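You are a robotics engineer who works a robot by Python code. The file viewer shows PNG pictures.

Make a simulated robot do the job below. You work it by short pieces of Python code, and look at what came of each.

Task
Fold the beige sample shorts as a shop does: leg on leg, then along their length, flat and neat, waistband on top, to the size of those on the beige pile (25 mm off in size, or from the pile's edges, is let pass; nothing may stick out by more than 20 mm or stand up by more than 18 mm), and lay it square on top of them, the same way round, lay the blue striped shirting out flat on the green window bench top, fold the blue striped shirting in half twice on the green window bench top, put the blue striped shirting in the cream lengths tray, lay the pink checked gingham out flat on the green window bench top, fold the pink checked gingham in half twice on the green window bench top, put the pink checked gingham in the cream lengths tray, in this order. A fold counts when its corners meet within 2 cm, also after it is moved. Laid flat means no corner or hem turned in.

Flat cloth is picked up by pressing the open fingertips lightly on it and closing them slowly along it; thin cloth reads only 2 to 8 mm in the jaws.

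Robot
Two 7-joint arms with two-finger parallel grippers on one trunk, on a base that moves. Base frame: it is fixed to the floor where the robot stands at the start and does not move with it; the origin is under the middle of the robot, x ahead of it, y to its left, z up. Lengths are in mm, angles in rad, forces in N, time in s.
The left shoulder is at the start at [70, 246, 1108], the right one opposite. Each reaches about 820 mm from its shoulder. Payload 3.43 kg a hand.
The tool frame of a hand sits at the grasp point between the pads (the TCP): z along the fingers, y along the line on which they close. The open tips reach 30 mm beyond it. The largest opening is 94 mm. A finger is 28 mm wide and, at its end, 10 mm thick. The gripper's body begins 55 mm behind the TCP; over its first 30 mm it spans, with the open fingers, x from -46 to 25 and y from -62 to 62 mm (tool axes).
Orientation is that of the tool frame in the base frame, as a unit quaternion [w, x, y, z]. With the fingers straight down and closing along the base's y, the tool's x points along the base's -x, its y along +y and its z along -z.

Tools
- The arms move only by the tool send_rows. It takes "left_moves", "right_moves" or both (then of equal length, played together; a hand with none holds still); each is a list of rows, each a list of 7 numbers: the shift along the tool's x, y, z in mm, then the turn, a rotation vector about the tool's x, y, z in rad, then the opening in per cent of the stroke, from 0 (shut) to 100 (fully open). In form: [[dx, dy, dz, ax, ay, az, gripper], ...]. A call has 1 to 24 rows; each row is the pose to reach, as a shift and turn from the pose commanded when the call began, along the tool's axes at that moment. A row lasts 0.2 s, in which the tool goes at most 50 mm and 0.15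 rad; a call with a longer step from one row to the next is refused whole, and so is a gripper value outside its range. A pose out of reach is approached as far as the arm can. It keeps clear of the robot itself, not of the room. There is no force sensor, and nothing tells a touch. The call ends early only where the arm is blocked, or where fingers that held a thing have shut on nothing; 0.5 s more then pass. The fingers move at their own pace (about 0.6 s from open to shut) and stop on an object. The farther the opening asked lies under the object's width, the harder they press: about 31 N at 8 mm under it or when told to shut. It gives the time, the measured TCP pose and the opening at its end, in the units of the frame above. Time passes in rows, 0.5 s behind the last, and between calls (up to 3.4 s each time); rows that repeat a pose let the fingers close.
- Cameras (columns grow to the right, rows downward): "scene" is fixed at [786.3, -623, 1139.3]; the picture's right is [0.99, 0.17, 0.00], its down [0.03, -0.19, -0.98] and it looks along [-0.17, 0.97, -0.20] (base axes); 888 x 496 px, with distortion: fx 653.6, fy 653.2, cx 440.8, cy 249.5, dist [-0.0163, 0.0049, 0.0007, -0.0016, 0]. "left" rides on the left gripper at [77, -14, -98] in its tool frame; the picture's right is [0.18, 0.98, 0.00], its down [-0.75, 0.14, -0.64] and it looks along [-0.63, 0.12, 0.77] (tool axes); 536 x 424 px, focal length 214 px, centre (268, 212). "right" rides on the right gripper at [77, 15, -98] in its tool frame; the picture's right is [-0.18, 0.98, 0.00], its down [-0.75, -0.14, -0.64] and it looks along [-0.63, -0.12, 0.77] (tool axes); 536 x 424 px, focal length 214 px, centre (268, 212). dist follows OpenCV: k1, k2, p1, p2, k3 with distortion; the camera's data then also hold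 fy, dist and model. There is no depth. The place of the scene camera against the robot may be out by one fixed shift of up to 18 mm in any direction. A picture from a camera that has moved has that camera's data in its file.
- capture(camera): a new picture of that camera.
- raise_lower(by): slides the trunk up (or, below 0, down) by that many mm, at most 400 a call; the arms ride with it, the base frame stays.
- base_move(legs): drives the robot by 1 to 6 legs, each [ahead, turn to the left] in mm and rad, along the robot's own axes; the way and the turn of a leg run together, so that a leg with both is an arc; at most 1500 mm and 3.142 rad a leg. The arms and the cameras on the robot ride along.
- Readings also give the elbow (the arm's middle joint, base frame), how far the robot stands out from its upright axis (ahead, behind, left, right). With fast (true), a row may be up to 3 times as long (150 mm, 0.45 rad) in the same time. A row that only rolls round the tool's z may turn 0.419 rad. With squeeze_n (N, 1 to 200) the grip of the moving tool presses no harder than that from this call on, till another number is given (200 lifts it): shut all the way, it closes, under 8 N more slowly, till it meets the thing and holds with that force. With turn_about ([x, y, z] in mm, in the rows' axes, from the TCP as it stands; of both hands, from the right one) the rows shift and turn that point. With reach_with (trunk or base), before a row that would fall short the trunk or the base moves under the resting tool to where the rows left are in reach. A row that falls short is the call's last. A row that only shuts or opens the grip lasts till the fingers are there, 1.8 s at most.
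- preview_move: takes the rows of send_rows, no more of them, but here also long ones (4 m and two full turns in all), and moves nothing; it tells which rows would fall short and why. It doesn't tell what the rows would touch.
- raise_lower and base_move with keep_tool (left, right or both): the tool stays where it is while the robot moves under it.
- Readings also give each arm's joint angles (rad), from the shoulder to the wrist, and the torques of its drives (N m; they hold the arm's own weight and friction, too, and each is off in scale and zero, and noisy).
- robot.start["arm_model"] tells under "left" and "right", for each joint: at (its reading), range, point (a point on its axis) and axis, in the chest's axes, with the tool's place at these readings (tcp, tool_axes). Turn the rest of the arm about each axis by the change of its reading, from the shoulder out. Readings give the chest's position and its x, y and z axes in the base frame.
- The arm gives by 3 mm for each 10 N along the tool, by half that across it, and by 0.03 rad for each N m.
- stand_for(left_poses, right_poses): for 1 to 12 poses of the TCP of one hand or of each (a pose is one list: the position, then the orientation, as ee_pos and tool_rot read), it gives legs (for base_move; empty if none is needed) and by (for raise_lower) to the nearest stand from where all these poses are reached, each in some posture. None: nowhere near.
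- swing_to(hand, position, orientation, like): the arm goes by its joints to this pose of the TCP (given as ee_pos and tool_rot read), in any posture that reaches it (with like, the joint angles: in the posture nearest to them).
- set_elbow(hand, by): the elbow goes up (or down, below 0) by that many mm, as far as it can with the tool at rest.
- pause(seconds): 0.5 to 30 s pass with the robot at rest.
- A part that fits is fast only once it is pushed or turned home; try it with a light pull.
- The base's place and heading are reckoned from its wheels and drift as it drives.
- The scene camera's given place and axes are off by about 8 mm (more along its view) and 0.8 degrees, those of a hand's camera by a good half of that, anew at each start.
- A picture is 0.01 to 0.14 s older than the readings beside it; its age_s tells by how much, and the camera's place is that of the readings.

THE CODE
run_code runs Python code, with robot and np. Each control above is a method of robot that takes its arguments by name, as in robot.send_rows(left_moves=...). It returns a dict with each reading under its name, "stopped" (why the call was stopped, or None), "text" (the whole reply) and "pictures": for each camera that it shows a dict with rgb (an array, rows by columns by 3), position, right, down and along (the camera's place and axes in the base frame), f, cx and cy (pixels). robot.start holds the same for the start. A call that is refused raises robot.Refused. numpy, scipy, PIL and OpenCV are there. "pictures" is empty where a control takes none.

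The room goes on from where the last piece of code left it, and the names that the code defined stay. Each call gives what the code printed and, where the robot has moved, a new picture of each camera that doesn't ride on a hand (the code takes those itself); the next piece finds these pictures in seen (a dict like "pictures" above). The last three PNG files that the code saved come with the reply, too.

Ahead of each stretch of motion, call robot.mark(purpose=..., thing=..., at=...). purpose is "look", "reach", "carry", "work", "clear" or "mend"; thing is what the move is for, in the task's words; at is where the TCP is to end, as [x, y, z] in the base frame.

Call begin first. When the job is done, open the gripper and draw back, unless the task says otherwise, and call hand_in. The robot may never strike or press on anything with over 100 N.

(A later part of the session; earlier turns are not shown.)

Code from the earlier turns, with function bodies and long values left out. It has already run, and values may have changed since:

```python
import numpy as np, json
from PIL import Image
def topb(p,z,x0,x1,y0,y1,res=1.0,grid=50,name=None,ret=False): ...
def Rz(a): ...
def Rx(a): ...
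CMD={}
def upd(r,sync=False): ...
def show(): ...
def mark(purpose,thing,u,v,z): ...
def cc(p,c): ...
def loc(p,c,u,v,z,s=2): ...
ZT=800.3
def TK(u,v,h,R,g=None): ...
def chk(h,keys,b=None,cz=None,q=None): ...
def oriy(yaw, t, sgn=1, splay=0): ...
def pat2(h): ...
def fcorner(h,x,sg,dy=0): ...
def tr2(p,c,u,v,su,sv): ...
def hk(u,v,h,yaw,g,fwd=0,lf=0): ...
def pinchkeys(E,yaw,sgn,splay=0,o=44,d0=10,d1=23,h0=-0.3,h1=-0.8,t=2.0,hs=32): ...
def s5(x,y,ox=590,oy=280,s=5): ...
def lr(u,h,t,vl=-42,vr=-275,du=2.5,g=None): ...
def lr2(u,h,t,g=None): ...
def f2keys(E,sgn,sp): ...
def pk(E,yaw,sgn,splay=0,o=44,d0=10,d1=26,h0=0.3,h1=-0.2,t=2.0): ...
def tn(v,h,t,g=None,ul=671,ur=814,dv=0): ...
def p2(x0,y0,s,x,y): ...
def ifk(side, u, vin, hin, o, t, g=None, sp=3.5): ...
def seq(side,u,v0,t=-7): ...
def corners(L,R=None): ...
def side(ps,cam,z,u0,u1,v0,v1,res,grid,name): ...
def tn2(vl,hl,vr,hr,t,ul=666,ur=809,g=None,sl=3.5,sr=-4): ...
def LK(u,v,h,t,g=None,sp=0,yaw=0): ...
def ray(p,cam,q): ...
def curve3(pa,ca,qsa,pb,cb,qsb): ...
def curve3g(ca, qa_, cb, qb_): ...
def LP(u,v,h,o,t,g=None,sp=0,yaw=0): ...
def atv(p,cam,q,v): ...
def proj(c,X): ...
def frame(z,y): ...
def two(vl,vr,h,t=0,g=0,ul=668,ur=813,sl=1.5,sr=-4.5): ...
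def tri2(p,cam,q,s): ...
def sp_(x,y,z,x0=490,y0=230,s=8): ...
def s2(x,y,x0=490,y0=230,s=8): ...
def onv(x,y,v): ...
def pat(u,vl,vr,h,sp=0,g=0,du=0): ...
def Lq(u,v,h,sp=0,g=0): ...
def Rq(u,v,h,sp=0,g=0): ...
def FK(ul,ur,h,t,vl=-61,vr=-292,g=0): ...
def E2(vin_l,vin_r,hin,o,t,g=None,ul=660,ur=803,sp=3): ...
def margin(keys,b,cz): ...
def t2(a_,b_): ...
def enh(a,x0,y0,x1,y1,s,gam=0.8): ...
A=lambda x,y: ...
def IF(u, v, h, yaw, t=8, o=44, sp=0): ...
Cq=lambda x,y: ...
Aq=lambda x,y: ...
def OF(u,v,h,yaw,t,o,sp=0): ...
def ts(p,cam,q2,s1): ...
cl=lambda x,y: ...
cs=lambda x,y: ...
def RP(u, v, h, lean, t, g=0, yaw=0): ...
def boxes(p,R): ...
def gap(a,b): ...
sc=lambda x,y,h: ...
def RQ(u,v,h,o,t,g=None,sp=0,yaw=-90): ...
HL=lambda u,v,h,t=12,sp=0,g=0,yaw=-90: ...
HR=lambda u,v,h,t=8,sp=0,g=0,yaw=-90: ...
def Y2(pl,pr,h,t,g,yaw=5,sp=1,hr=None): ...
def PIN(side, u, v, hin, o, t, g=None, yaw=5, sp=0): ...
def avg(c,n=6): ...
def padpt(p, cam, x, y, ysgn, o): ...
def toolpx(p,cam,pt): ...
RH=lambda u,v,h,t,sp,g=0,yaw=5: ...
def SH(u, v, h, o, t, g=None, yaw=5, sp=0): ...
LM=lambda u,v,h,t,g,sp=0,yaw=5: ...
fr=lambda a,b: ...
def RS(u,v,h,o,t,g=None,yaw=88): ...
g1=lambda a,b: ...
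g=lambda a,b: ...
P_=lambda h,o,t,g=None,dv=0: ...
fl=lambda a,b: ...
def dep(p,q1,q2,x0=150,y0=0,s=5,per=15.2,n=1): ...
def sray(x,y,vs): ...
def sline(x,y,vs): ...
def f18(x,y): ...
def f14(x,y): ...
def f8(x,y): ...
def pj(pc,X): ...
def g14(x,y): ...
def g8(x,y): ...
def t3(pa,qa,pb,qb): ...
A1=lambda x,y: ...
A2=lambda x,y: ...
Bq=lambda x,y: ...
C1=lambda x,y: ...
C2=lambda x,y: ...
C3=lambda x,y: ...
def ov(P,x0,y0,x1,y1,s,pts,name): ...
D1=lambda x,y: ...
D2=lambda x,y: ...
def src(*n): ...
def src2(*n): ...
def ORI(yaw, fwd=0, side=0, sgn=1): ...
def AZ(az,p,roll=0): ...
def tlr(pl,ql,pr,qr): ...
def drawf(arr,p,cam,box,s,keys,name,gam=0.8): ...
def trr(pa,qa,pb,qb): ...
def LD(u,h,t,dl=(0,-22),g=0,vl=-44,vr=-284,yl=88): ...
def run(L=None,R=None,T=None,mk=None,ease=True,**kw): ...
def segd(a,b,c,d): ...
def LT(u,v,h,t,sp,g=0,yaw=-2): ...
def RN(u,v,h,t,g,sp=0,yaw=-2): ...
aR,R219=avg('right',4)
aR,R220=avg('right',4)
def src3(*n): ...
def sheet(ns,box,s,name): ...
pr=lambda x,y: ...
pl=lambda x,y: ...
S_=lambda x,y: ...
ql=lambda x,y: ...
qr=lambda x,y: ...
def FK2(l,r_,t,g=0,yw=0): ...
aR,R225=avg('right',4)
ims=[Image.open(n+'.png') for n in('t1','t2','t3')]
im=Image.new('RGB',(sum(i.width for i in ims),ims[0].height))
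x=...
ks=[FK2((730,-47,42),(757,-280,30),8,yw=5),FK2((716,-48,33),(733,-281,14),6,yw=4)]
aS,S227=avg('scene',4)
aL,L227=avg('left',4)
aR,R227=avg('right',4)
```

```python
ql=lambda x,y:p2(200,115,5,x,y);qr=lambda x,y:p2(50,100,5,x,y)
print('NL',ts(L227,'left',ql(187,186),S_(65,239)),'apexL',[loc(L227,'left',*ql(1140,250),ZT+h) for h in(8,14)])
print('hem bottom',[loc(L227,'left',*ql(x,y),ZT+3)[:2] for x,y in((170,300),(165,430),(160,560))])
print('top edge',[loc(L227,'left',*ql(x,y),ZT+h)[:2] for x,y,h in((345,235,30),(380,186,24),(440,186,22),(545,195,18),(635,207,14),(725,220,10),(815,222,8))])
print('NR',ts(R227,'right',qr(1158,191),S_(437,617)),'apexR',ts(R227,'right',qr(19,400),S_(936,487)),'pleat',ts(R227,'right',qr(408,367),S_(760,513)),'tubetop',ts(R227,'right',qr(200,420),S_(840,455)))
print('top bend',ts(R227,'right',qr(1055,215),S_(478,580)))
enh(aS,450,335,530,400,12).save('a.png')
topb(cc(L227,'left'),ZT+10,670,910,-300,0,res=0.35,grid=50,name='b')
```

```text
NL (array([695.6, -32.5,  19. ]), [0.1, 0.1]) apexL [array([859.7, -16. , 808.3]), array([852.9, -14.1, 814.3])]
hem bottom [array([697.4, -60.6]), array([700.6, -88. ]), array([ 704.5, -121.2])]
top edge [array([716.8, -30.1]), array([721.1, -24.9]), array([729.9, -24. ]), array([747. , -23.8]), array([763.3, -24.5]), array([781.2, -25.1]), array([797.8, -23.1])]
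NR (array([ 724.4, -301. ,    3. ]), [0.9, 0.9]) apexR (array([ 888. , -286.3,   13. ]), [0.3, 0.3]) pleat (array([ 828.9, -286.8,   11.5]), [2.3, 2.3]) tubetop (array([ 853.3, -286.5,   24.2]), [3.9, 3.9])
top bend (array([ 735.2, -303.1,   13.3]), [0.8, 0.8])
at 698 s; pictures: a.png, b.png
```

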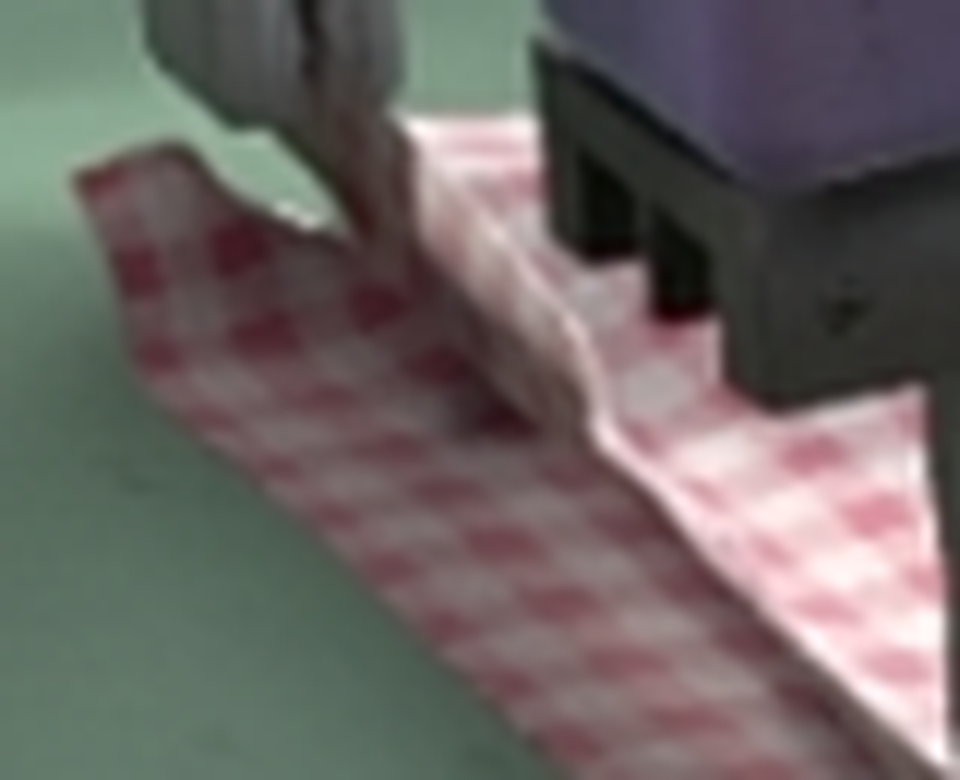

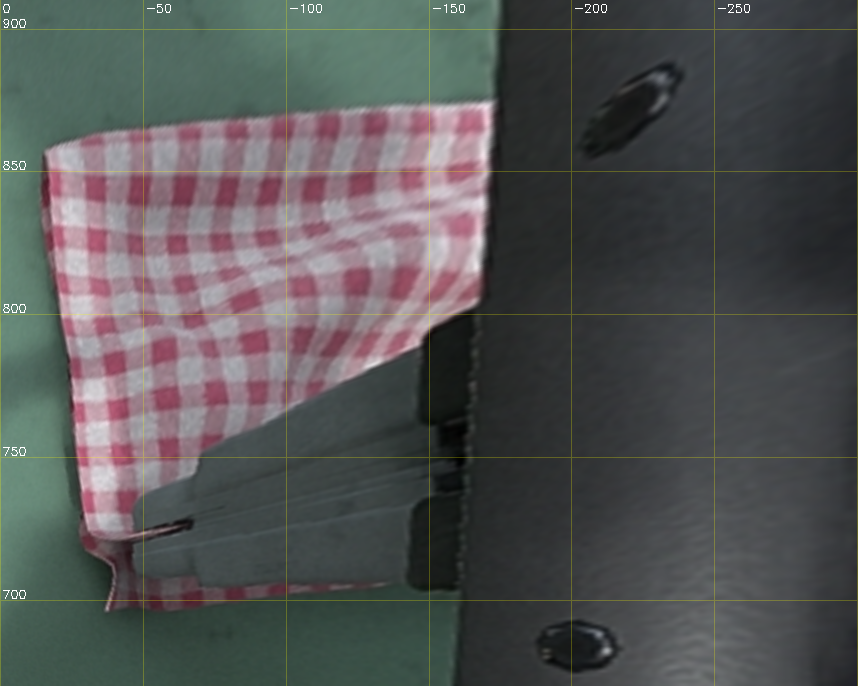

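```python
def rel2(l,r_,t,gl,gr,yw=5):
    return TK(l[0],l[1],l[2],oriy(-90+yw,t,1),gl),TK(r_[0],r_[1],r_[2],oriy(-90+yw,t,-1),gr)
k1=rel2((707,-47,29),(733,-281,10),2,0,0)
rel=[rel2((698,-47,29),(724,-281,10),-1,20,20),rel2((698,-47,52),(724,-281,32),-2,24,24)]
r=run(L=[k1[0]],R=[k1[1]],T=[3],mk='work')
if r: r=run(L=[k[0] for k in rel],R=[k[1] for k in rel],T=[3,3],mk='clear')
r=robot.pause(seconds=1);upd(r)
aS,S228=avg('scene',4);enh(aS,440,290,720,460,4).save('a.png')
aL,L228=avg('left',4);enh(aL,200,105,470,235,5).save('b.png')
aR,R228=avg('right',4);enh(aR,50,90,340,220,5).save('c.png')
```

```text
rows 3 {'left': [3.258, 0.029], 'right': [1.786, 0.029]}
every row is in reach
rows 3 {'left': [3.258, 0.029], 'right': [1.786, 0.029]}
t 698.7 stopped None base [ 409.3 -130.8   -1.4] chest z 1102.8
left [707.  -47.1 858. ] err [ 1.  -0.1 -1.3] rot err [ 0.   0.2 -0. ] open 1.9 q [2.55, 0.14, 0.66, 2.44, -0.96, -0.61, 0.26] elbow [ 667.  132. 1330.]
right [ 731.8 -279.6  840.3] err [-0.1  1.5  0. ] rot err [-0. -0.  0.] open 1.9 q [2.45, 0.37, 0.52, 2.42, -1.17, -0.71, -0.0] elbow [ 667. -473. 1298.]
rows 6 {'left': [10.387, 0.021], 'right': [9.935, 0.021]}
every row is in reach
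rows 6 {'left': [10.387, 0.021], 'right': [9.935, 0.021]}
t 700.5 stopped None base [ 409.3 -130.8   -1.4] chest z 1102.3
left [699.7 -46.3 881.4] err [ 0.7  0.7 -0.9] rot err [ 0.1  0.1 -0. ] open 23.0 q [2.55, 0.27, 0.71, 2.44, -0.79, -0.78, 0.17] elbow [ 665.  169. 1326.]
right [ 725.2 -280.3  862.3] err [0.2 0.6 0. ] rot err [0.1 0.1 0. ] open 22.7 q [2.48, 0.44, 0.56, 2.41, -0.95, -0.84, -0.14] elbow [ 654. -494. 1299.]
at 702 s; pictures: scene, a.png, b.png, c.png
```

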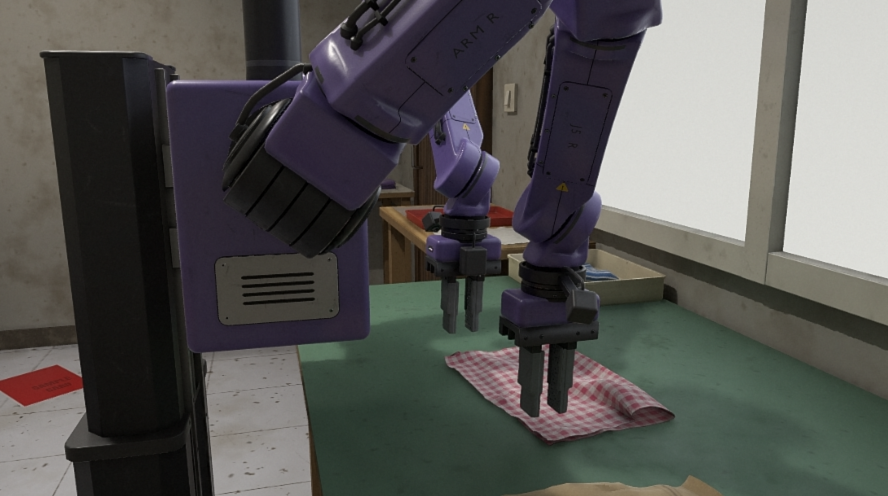

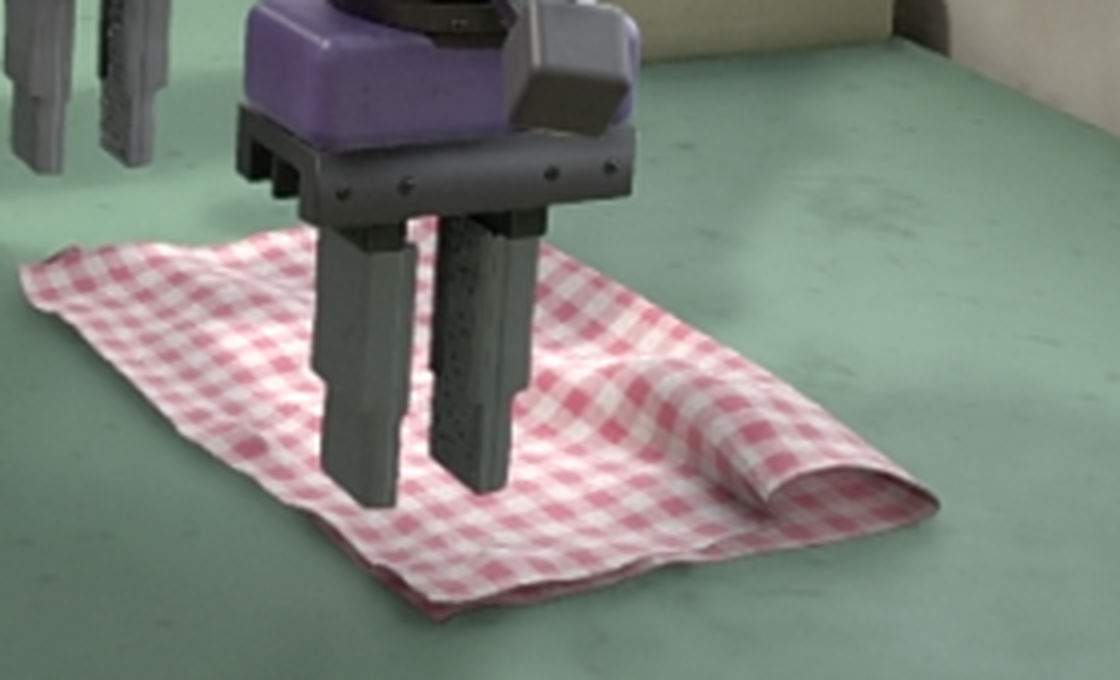

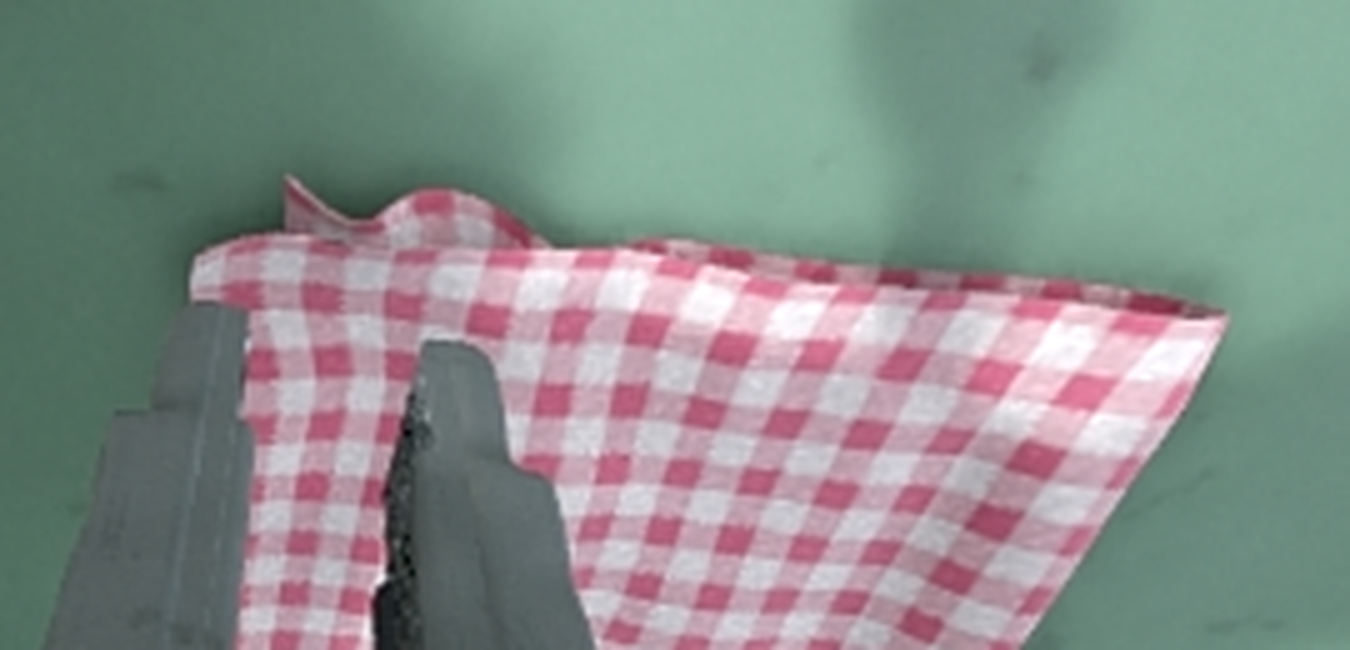

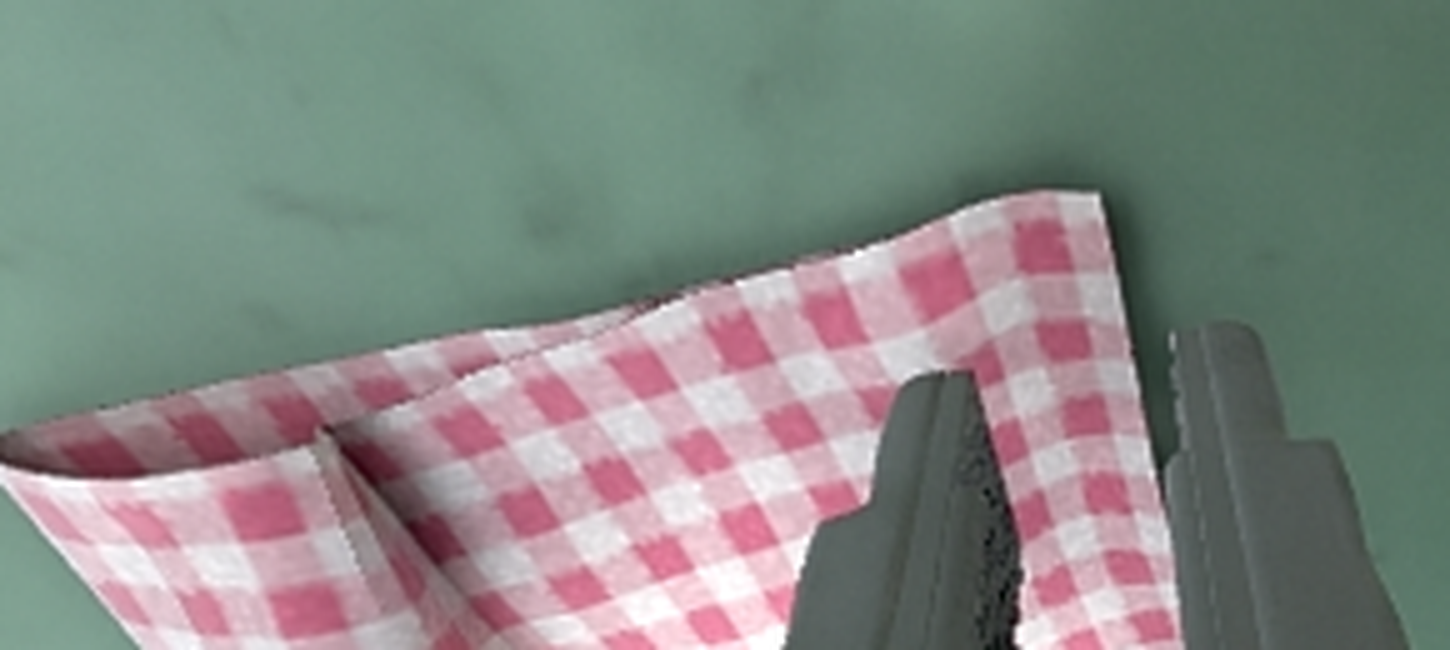

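```python
aS,S228=avg('scene',10);enh(aS,435,335,525,395,12).save('a.png')
aL,L228=avg('left',8);enh(aL,225,130,330,190,11).save('b.png')
ql=lambda x,y:p2(200,105,5,x,y);qr=lambda x,y:p2(50,90,5,x,y)
print('FL',ts(L228,'left',ql(192,260),S_(20,268)),'NL',ts(L228,'left',ql(287,174),S_(76,247)),[loc(L228,'left',*ql(287,174),ZT+h) for h in(10,15,20)])
print('FR',ts(R228,'right',qr(1100,193),S_(428,600)),'NR',sline(*S_(440,620),[-303,-300]))
print('apexL',[loc(L228,'left',*ql(1228,318),ZT+h) for h in(6,12)])
topb(cc(L228,'left'),ZT+8,660,900,-200,0,res=0.25,grid=20,name='c')
```

```text
FL (array([674.7, -48.1,  15.7]), [0.3, 0.3]) NL (array([693.1, -31.5,  15. ]), [6.6, 6.6]) [array([686.9, -31.7, 810.3]), array([686.8, -29.7, 815.3]), array([686.7, -27.8, 820.3])]
FR (array([ 720.7, -303.5,    9.8]), [0.6, 0.6]) NR [[725.0, -303.0, 3.0], [727.0, -300.0, 1.0]]
apexL [array([852.9, -11.2, 806.3]), array([847.1,  -9.6, 812.3])]
at 702 s; pictures: a.png, b.png, c.png
```

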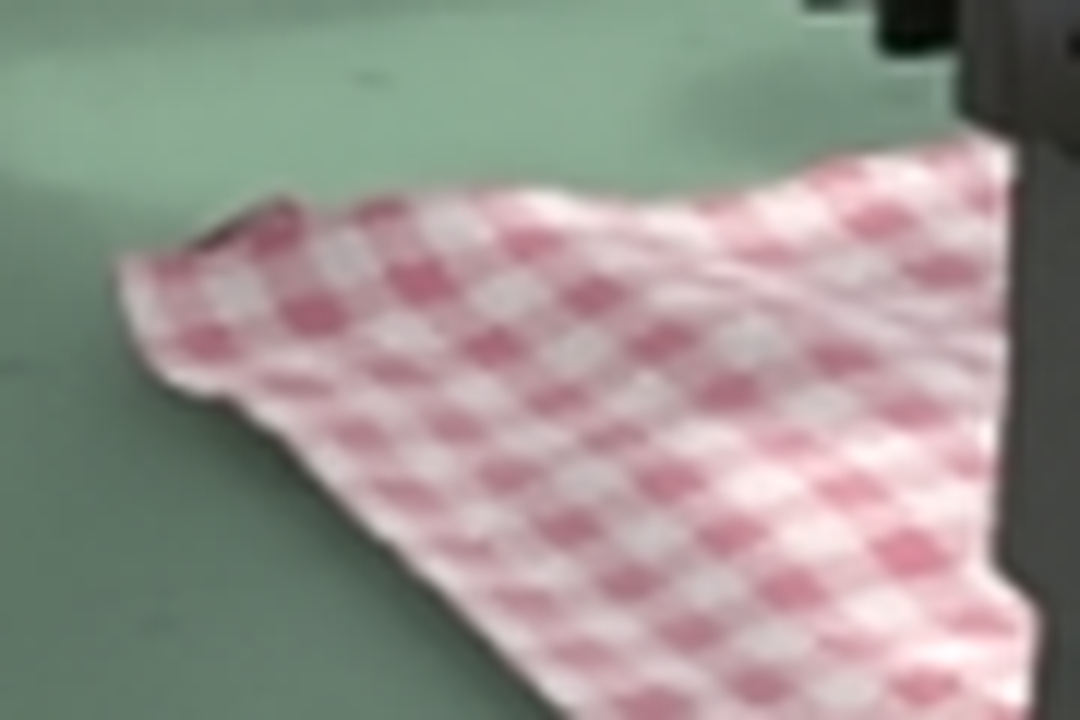

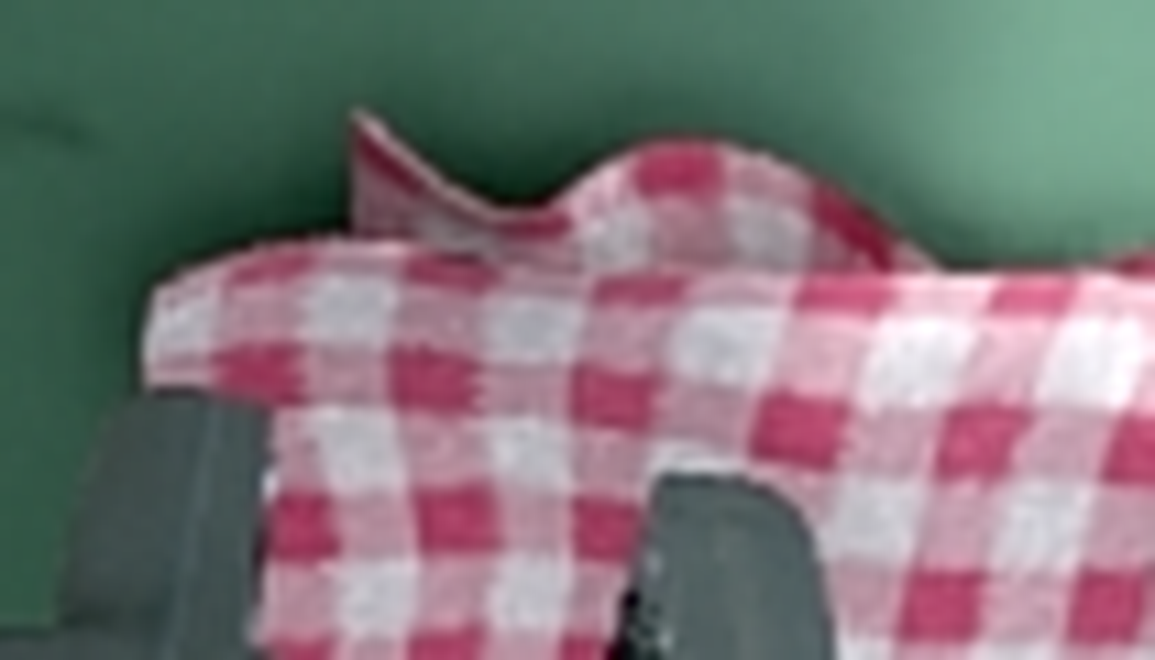

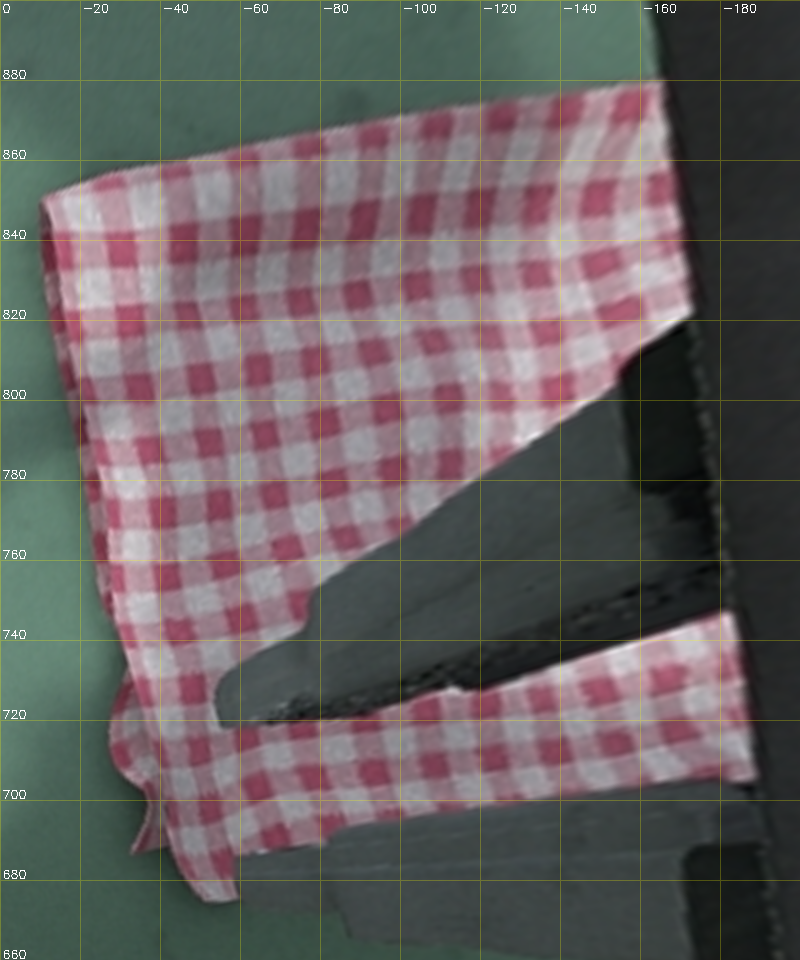

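```python
LW=lambda u,v,h,g=20,t=0,yaw=-81:TK(u,v,h,oriy(yaw,t,1),g)
Lk=[LW(712,-110,34),LW(722,-158,16),LW(721,-160,3.6),LW(709,-100,3.4),LW(699,-46,3.2),LW(699,-46,3.2),LW(700,-46,30)]
Rk=[CMD['right']]*7
print([gap(a,CMD['right']) for a in Lk])
r=run(L=Lk,T=[3,2,2,4,4,1,2],mk='work',ease=False)
r=robot.pause(seconds=1);upd(r)
aS,S229=avg('scene',8);enh(aS,435,335,525,395,12).save('a.png')
aL,L229=avg('left',8);enh(aL,215,120,330,200,10).save('b.png')
topb(cc(L229,'left'),ZT+6,660,900,-200,0,res=0.25,grid=20,name='c')
```

```text
[74, 26, 23, 84, 139, 139, 139]
rows 18 {'left': [26.115, 0.026]}
every row is in reach
rows 18 {'left': [26.115, 0.026]}
t 705.7 stopped None base [ 409.3 -130.8   -1.4] chest z 1101.9
left [700.9 -45.7 859.1] err [ 0.9  0.3 -1.2] rot err [0.  0.  0.1] open 20.0 q [2.56, 0.15, 0.66, 2.44, -0.88, -0.61, 0.26] elbow [ 666.  136. 1330.]
right [ 725.4 -280.5  862.1] err [ 0.4  0.4 -0.2] rot err [0.1 0.1 0. ] open 22.7 q [2.48, 0.44, 0.56, 2.41, -0.94, -0.84, -0.14] elbow [ 654. -494. 1299.]
at 707 s; pictures: scene, a.png, b.png, c.png
```

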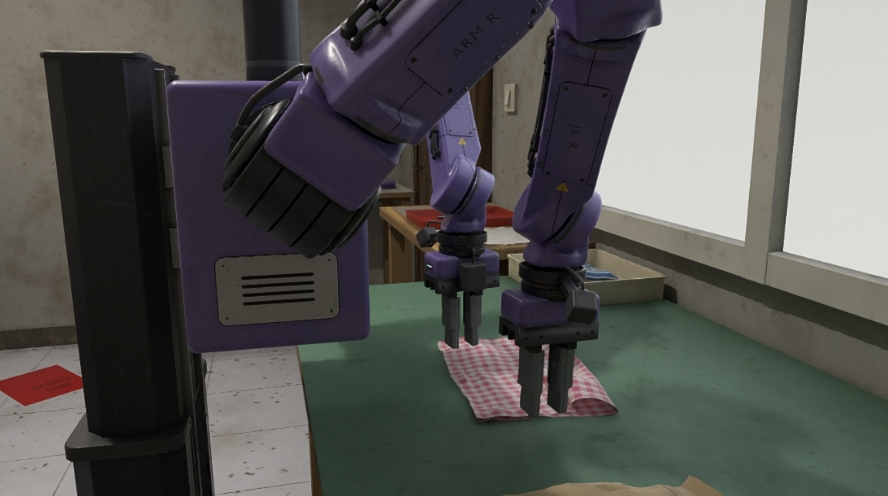

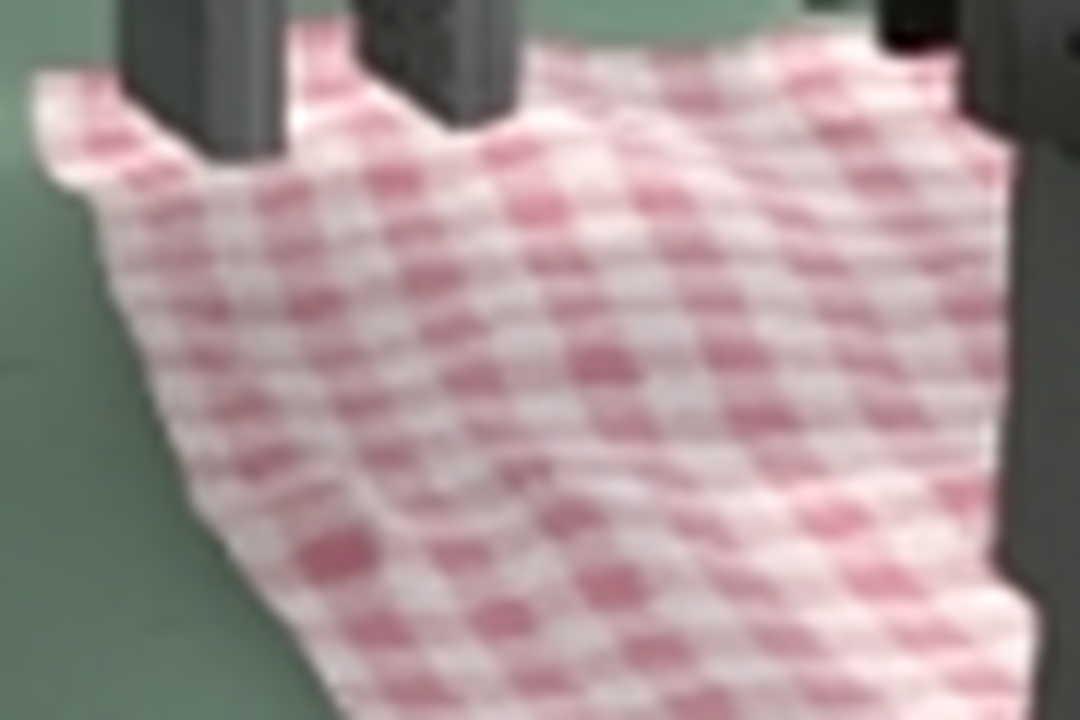

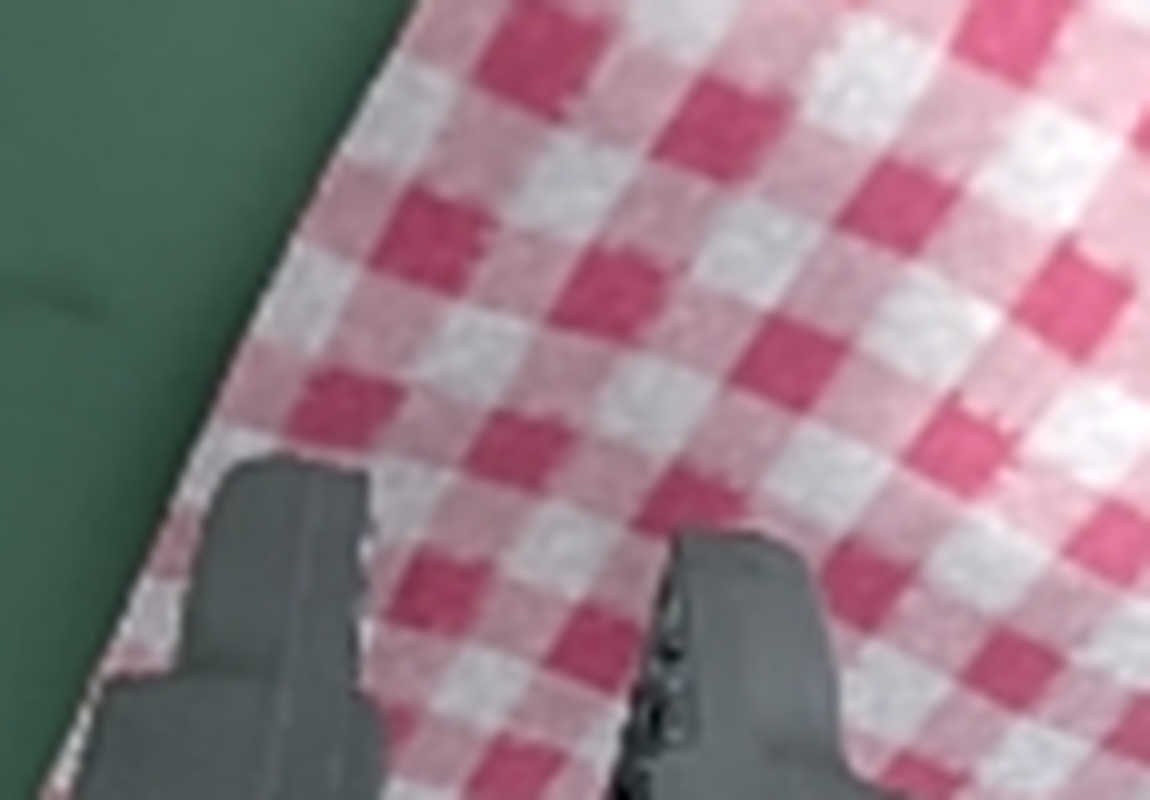

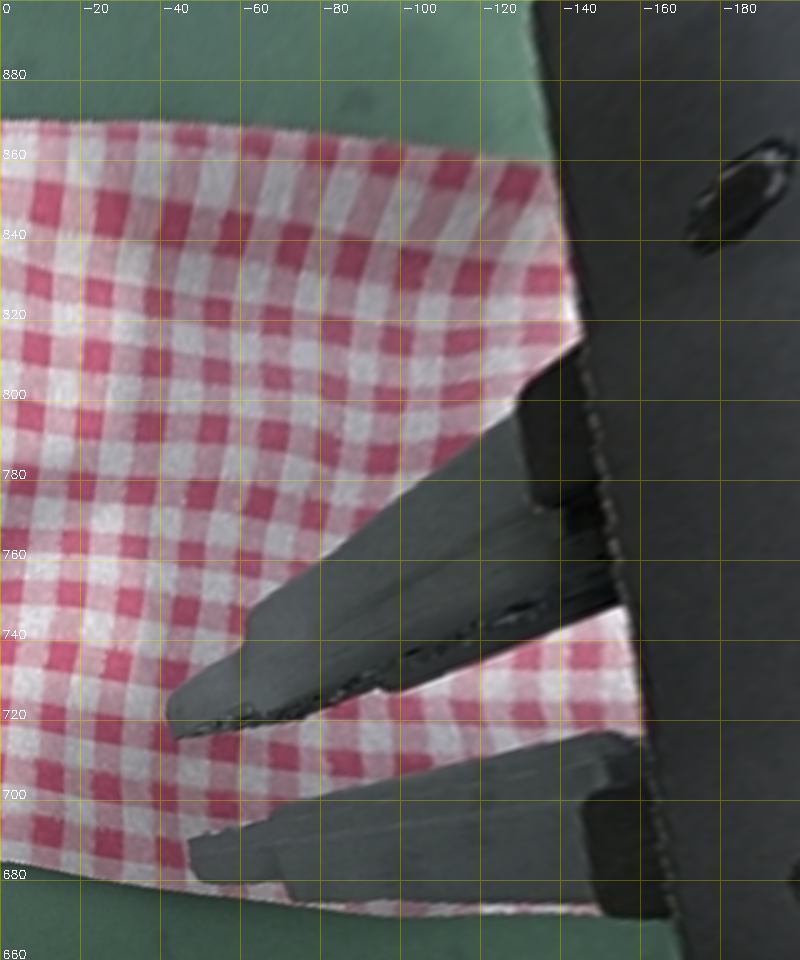

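```python
enh(aS,425,325,635,435,6).save('a.png')
enh(aL,0,0,536,424,2).save('b.png')
aR,R229=avg('right',8);enh(aR,0,0,536,424,2).save('c.png')
```

```text
at 707 s; pictures: a.png, b.png, c.png
```

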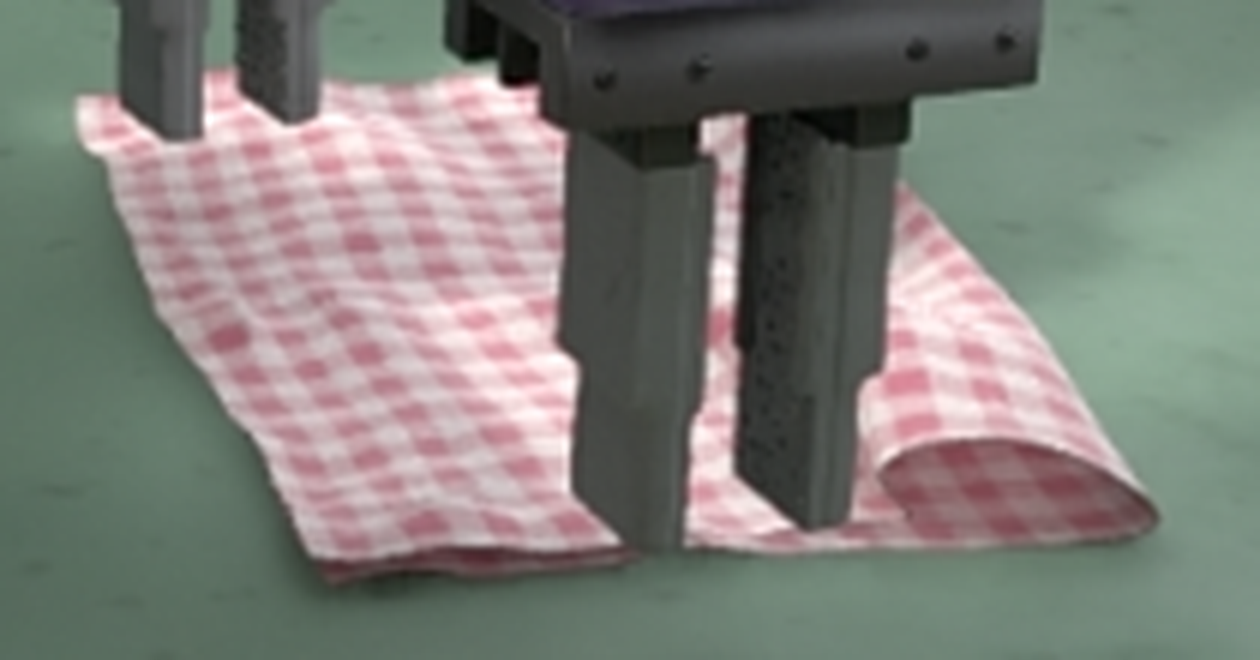

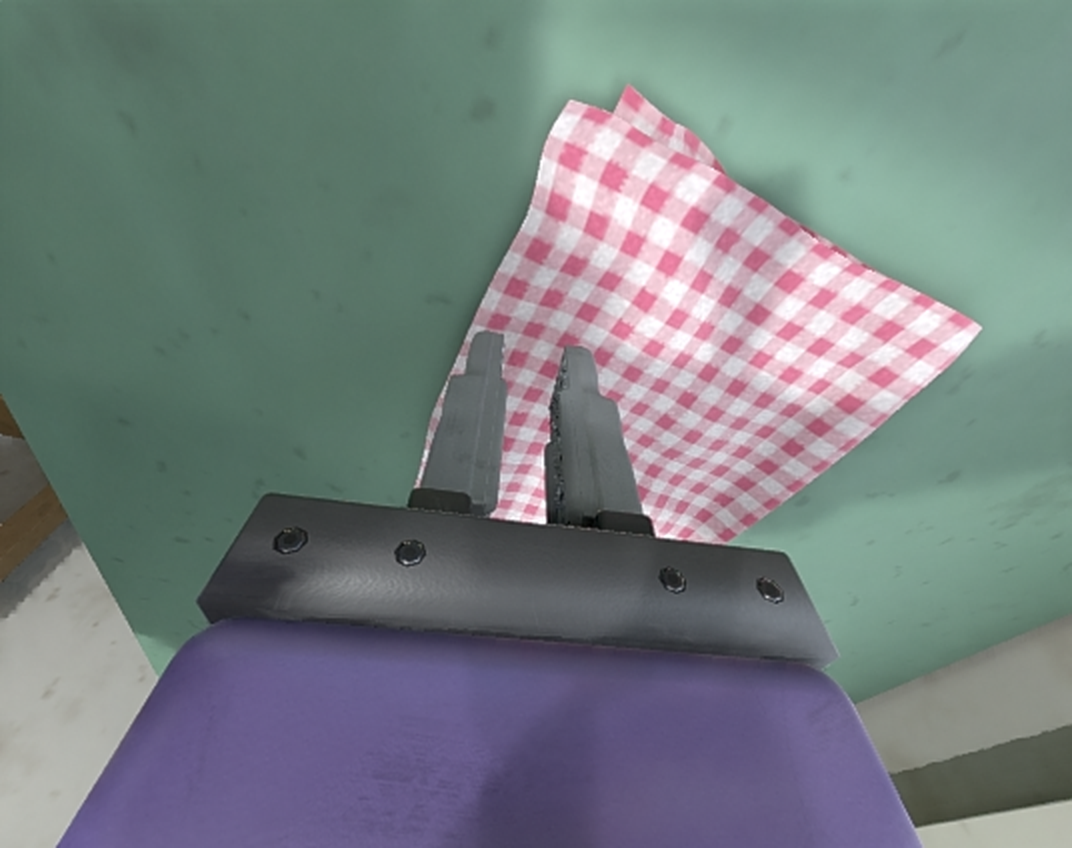

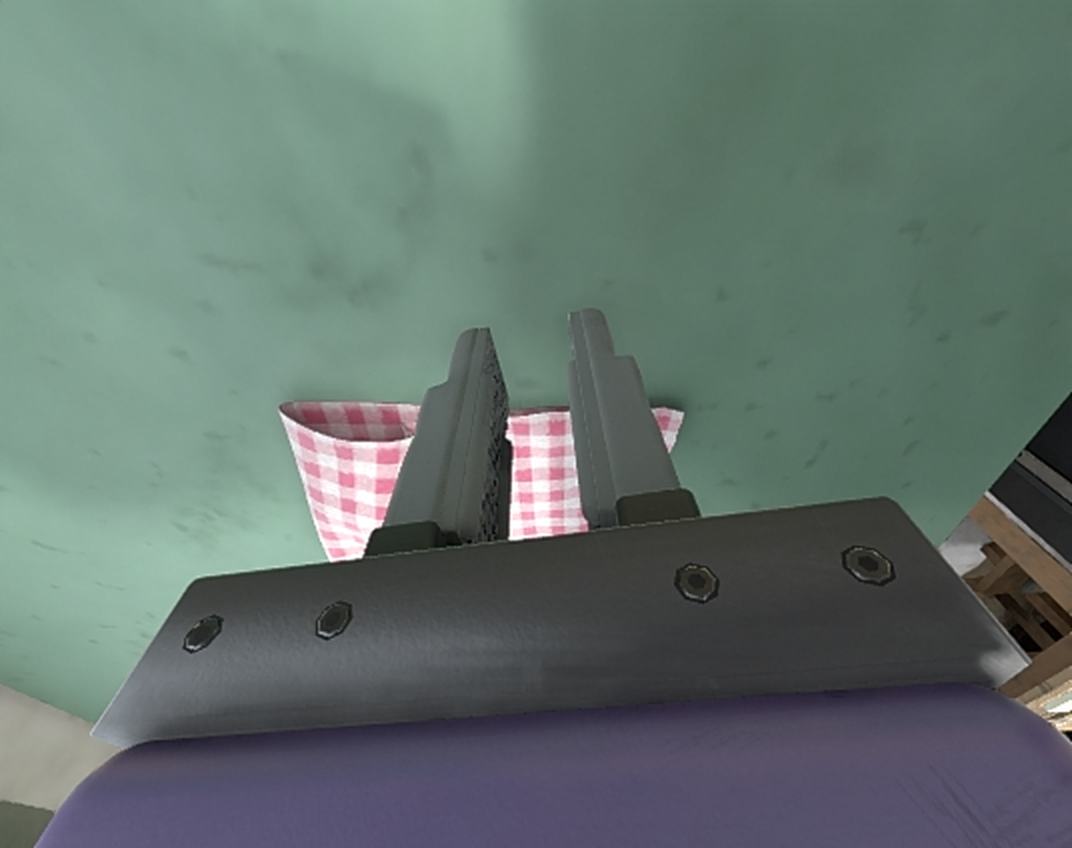

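```python
S6=lambda x,y:(425+x/6-.5,325+y/6-.5)
print('FL',ts(L229,'left',(569,100),S6(76,98)),'NL',[loc(L229,'left',629,84,ZT+h) for h in(8,13,18)],'apexL',[loc(L229,'left',982,327,ZT+h) for h in(5,10)])
print('FR',ts(R229,'right',(684,411),S6(308,556)),'NR',sline(*S6(328,585),[-235,-230,-225]),'apexR',ts(R229,'right',(279,408),S6(1160,520)))
print('tube near',ts(R229,'right',(410,438),S6(876,468)),'top',ts(R229,'right',(355,441),S6(980,437)))
topb(cc(L229,'left'),ZT+8,660,900,-80,80,res=0.25,grid=20,name='c')
enh(aL,260,30,390,130,9).save('b.png');enh(aR,130,190,350,270,6).save('a.png')
```

```text
FL (array([684.7,  31.2,  11.5]), [1.3, 1.3]) NL [array([700.5,  39.7, 808.3]), array([699.7,  39.5, 813.3]), array([698.9,  39.4, 818.3])] apexL [array([867.4,  19.4, 805.3]), array([861.2,  19.9, 810.3])]
FR (array([ 664.6, -232. ,    8.6]), [0.9, 0.9]) NR [[667.0, -235.0, 4.0], [669.0, -230.0, 2.0], [670.0, -225.0, -1.0]] apexR (array([ 834.4, -252.2,    4. ]), [1.4, 1.4])
tube near (array([ 778.9, -240.6,   17.5]), [0.2, 0.2]) top (array([ 796.9, -248. ,   25. ]), [0.6, 0.6])
at 707 s; pictures: c.png, b.png, a.png
```

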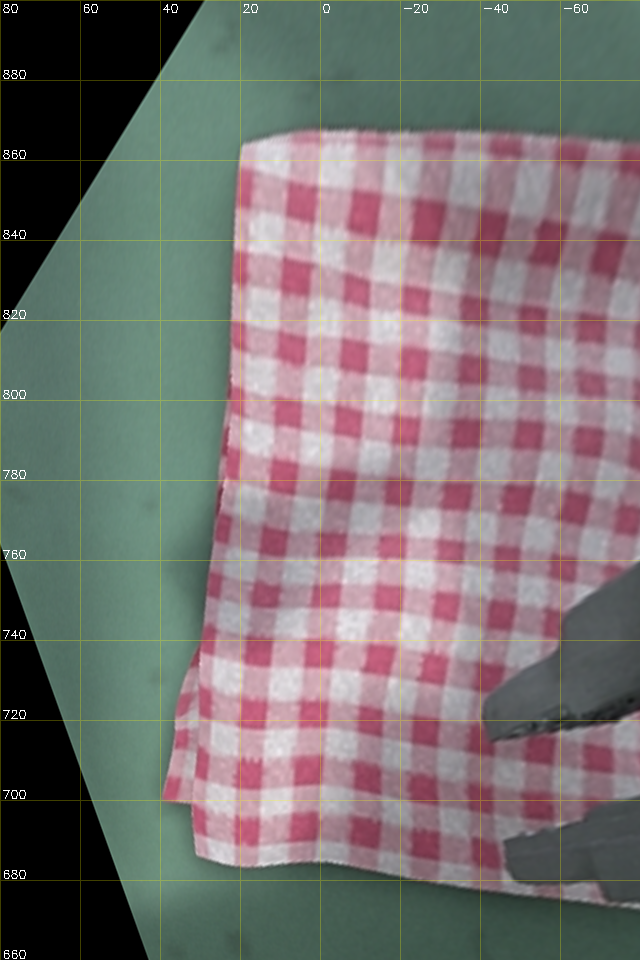

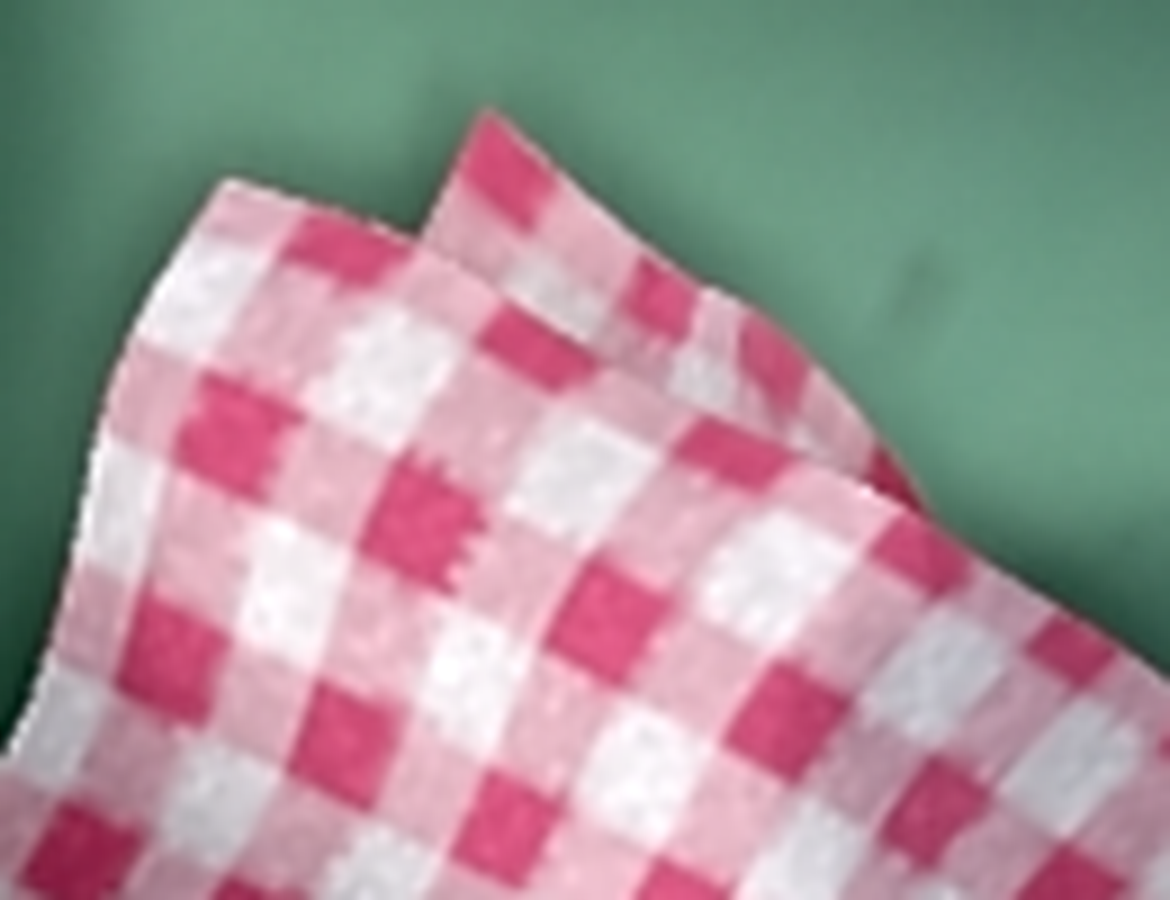

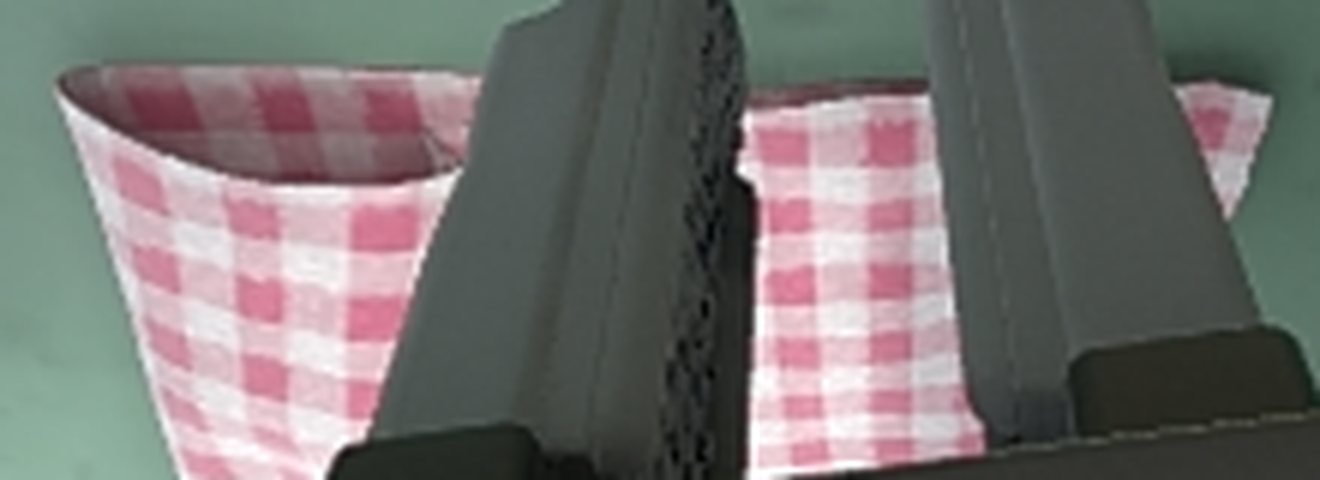

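```python
gL,gR=CMD['left'][2],CMD['right'][2]
mark('mend','pink checked gingham',655,-45,ZT+60)
r=robot.base_move(legs=[[-45,0]]);upd(r,True);CMD['left'][2]=gL;CMD['right'][2]=gR;print(r['stopped']);show()
def PL2(u,v,hin,o,t,g=None,yaw=-5,sp=0):
    # left hand, camera to the window; inner (-v) pad edge at (u,v,hin); t>0 lowers the outer (+v) finger
    y=Rz(yaw)@Rx(-t)@np.array([0,1.,0]);m=np.array([u,v,hin])+o/2*y
    return TK(*m,oriy(yaw,-t,-1,-sp),o if g is None else g)
Lk=[TK(740,-5,52,oriy(-135,0,1),28),PL2(812,4,40,32,12)]
chk('left',Lk)
r=run(L=Lk,T=[8,8],mk='mend')
aS,S230=avg('scene',8);enh(aS,425,300,635,435,6).save('a.png')
aL,L230=avg('left',8);enh(aL,130,60,400,260,4).save('b.png')
aR,R230=avg('right',8);enh(aR,90,170,350,290,5).save('c.png')
```

```text
None
t 708.3 stopped None base [ 364.4 -128.4   -1.3] chest z 1101.9
left [656.8 -44.3 858.7] err [0. 0. 0.] rot err [0. 0. 0.] open 20.0 q [2.56, 0.15, 0.66, 2.44, -0.88, -0.61, 0.26] elbow [ 621.  136. 1330.]
right [ 681.5 -279.2  861.8] err [0. 0. 0.] rot err [0. 0. 0.] open 22.7 q [2.48, 0.44, 0.56, 2.41, -0.94, -0.84, -0.14] elbow [ 609. -492. 1299.]
left [740.  -5. 882.] q [ 2.4   0.52  0.66  2.25 -0.89 -1.02 -0.81] err 0.0 elbow [ 636.  240. 1278.]
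left [814.  26. 866.] q [ 2.11  0.83  0.81  2.02 -0.92 -1.11 -1.97] err 0.0 elbow [ 637.  310. 1194.]
rows 16 {'left': [13.549, 0.134]}
every row is in reach
rows 16 {'left': [13.549, 0.134]}
t 712.1 stopped None base [ 364.4 -128.4   -1.3] chest z 1101.7
left [812.7  26.3 866.7] err [-1.2  0.5  0.4] rot err [-0.2 -0.1 -0.1] open 31.9 q [2.1, 0.86, 0.83, 2.03, -0.94, -1.14, -1.96] elbow [ 635.  314. 1188.]
right [ 680.3 -279.   862.3] err [-1.1  0.2  0.5] rot err [ 0.1 -0.1 -0. ] open 22.7 q [2.48, 0.44, 0.56, 2.41, -0.94, -0.84, -0.14] elbow [ 608. -493. 1299.]
at 712 s; pictures: scene, a.png, b.png, c.png
```

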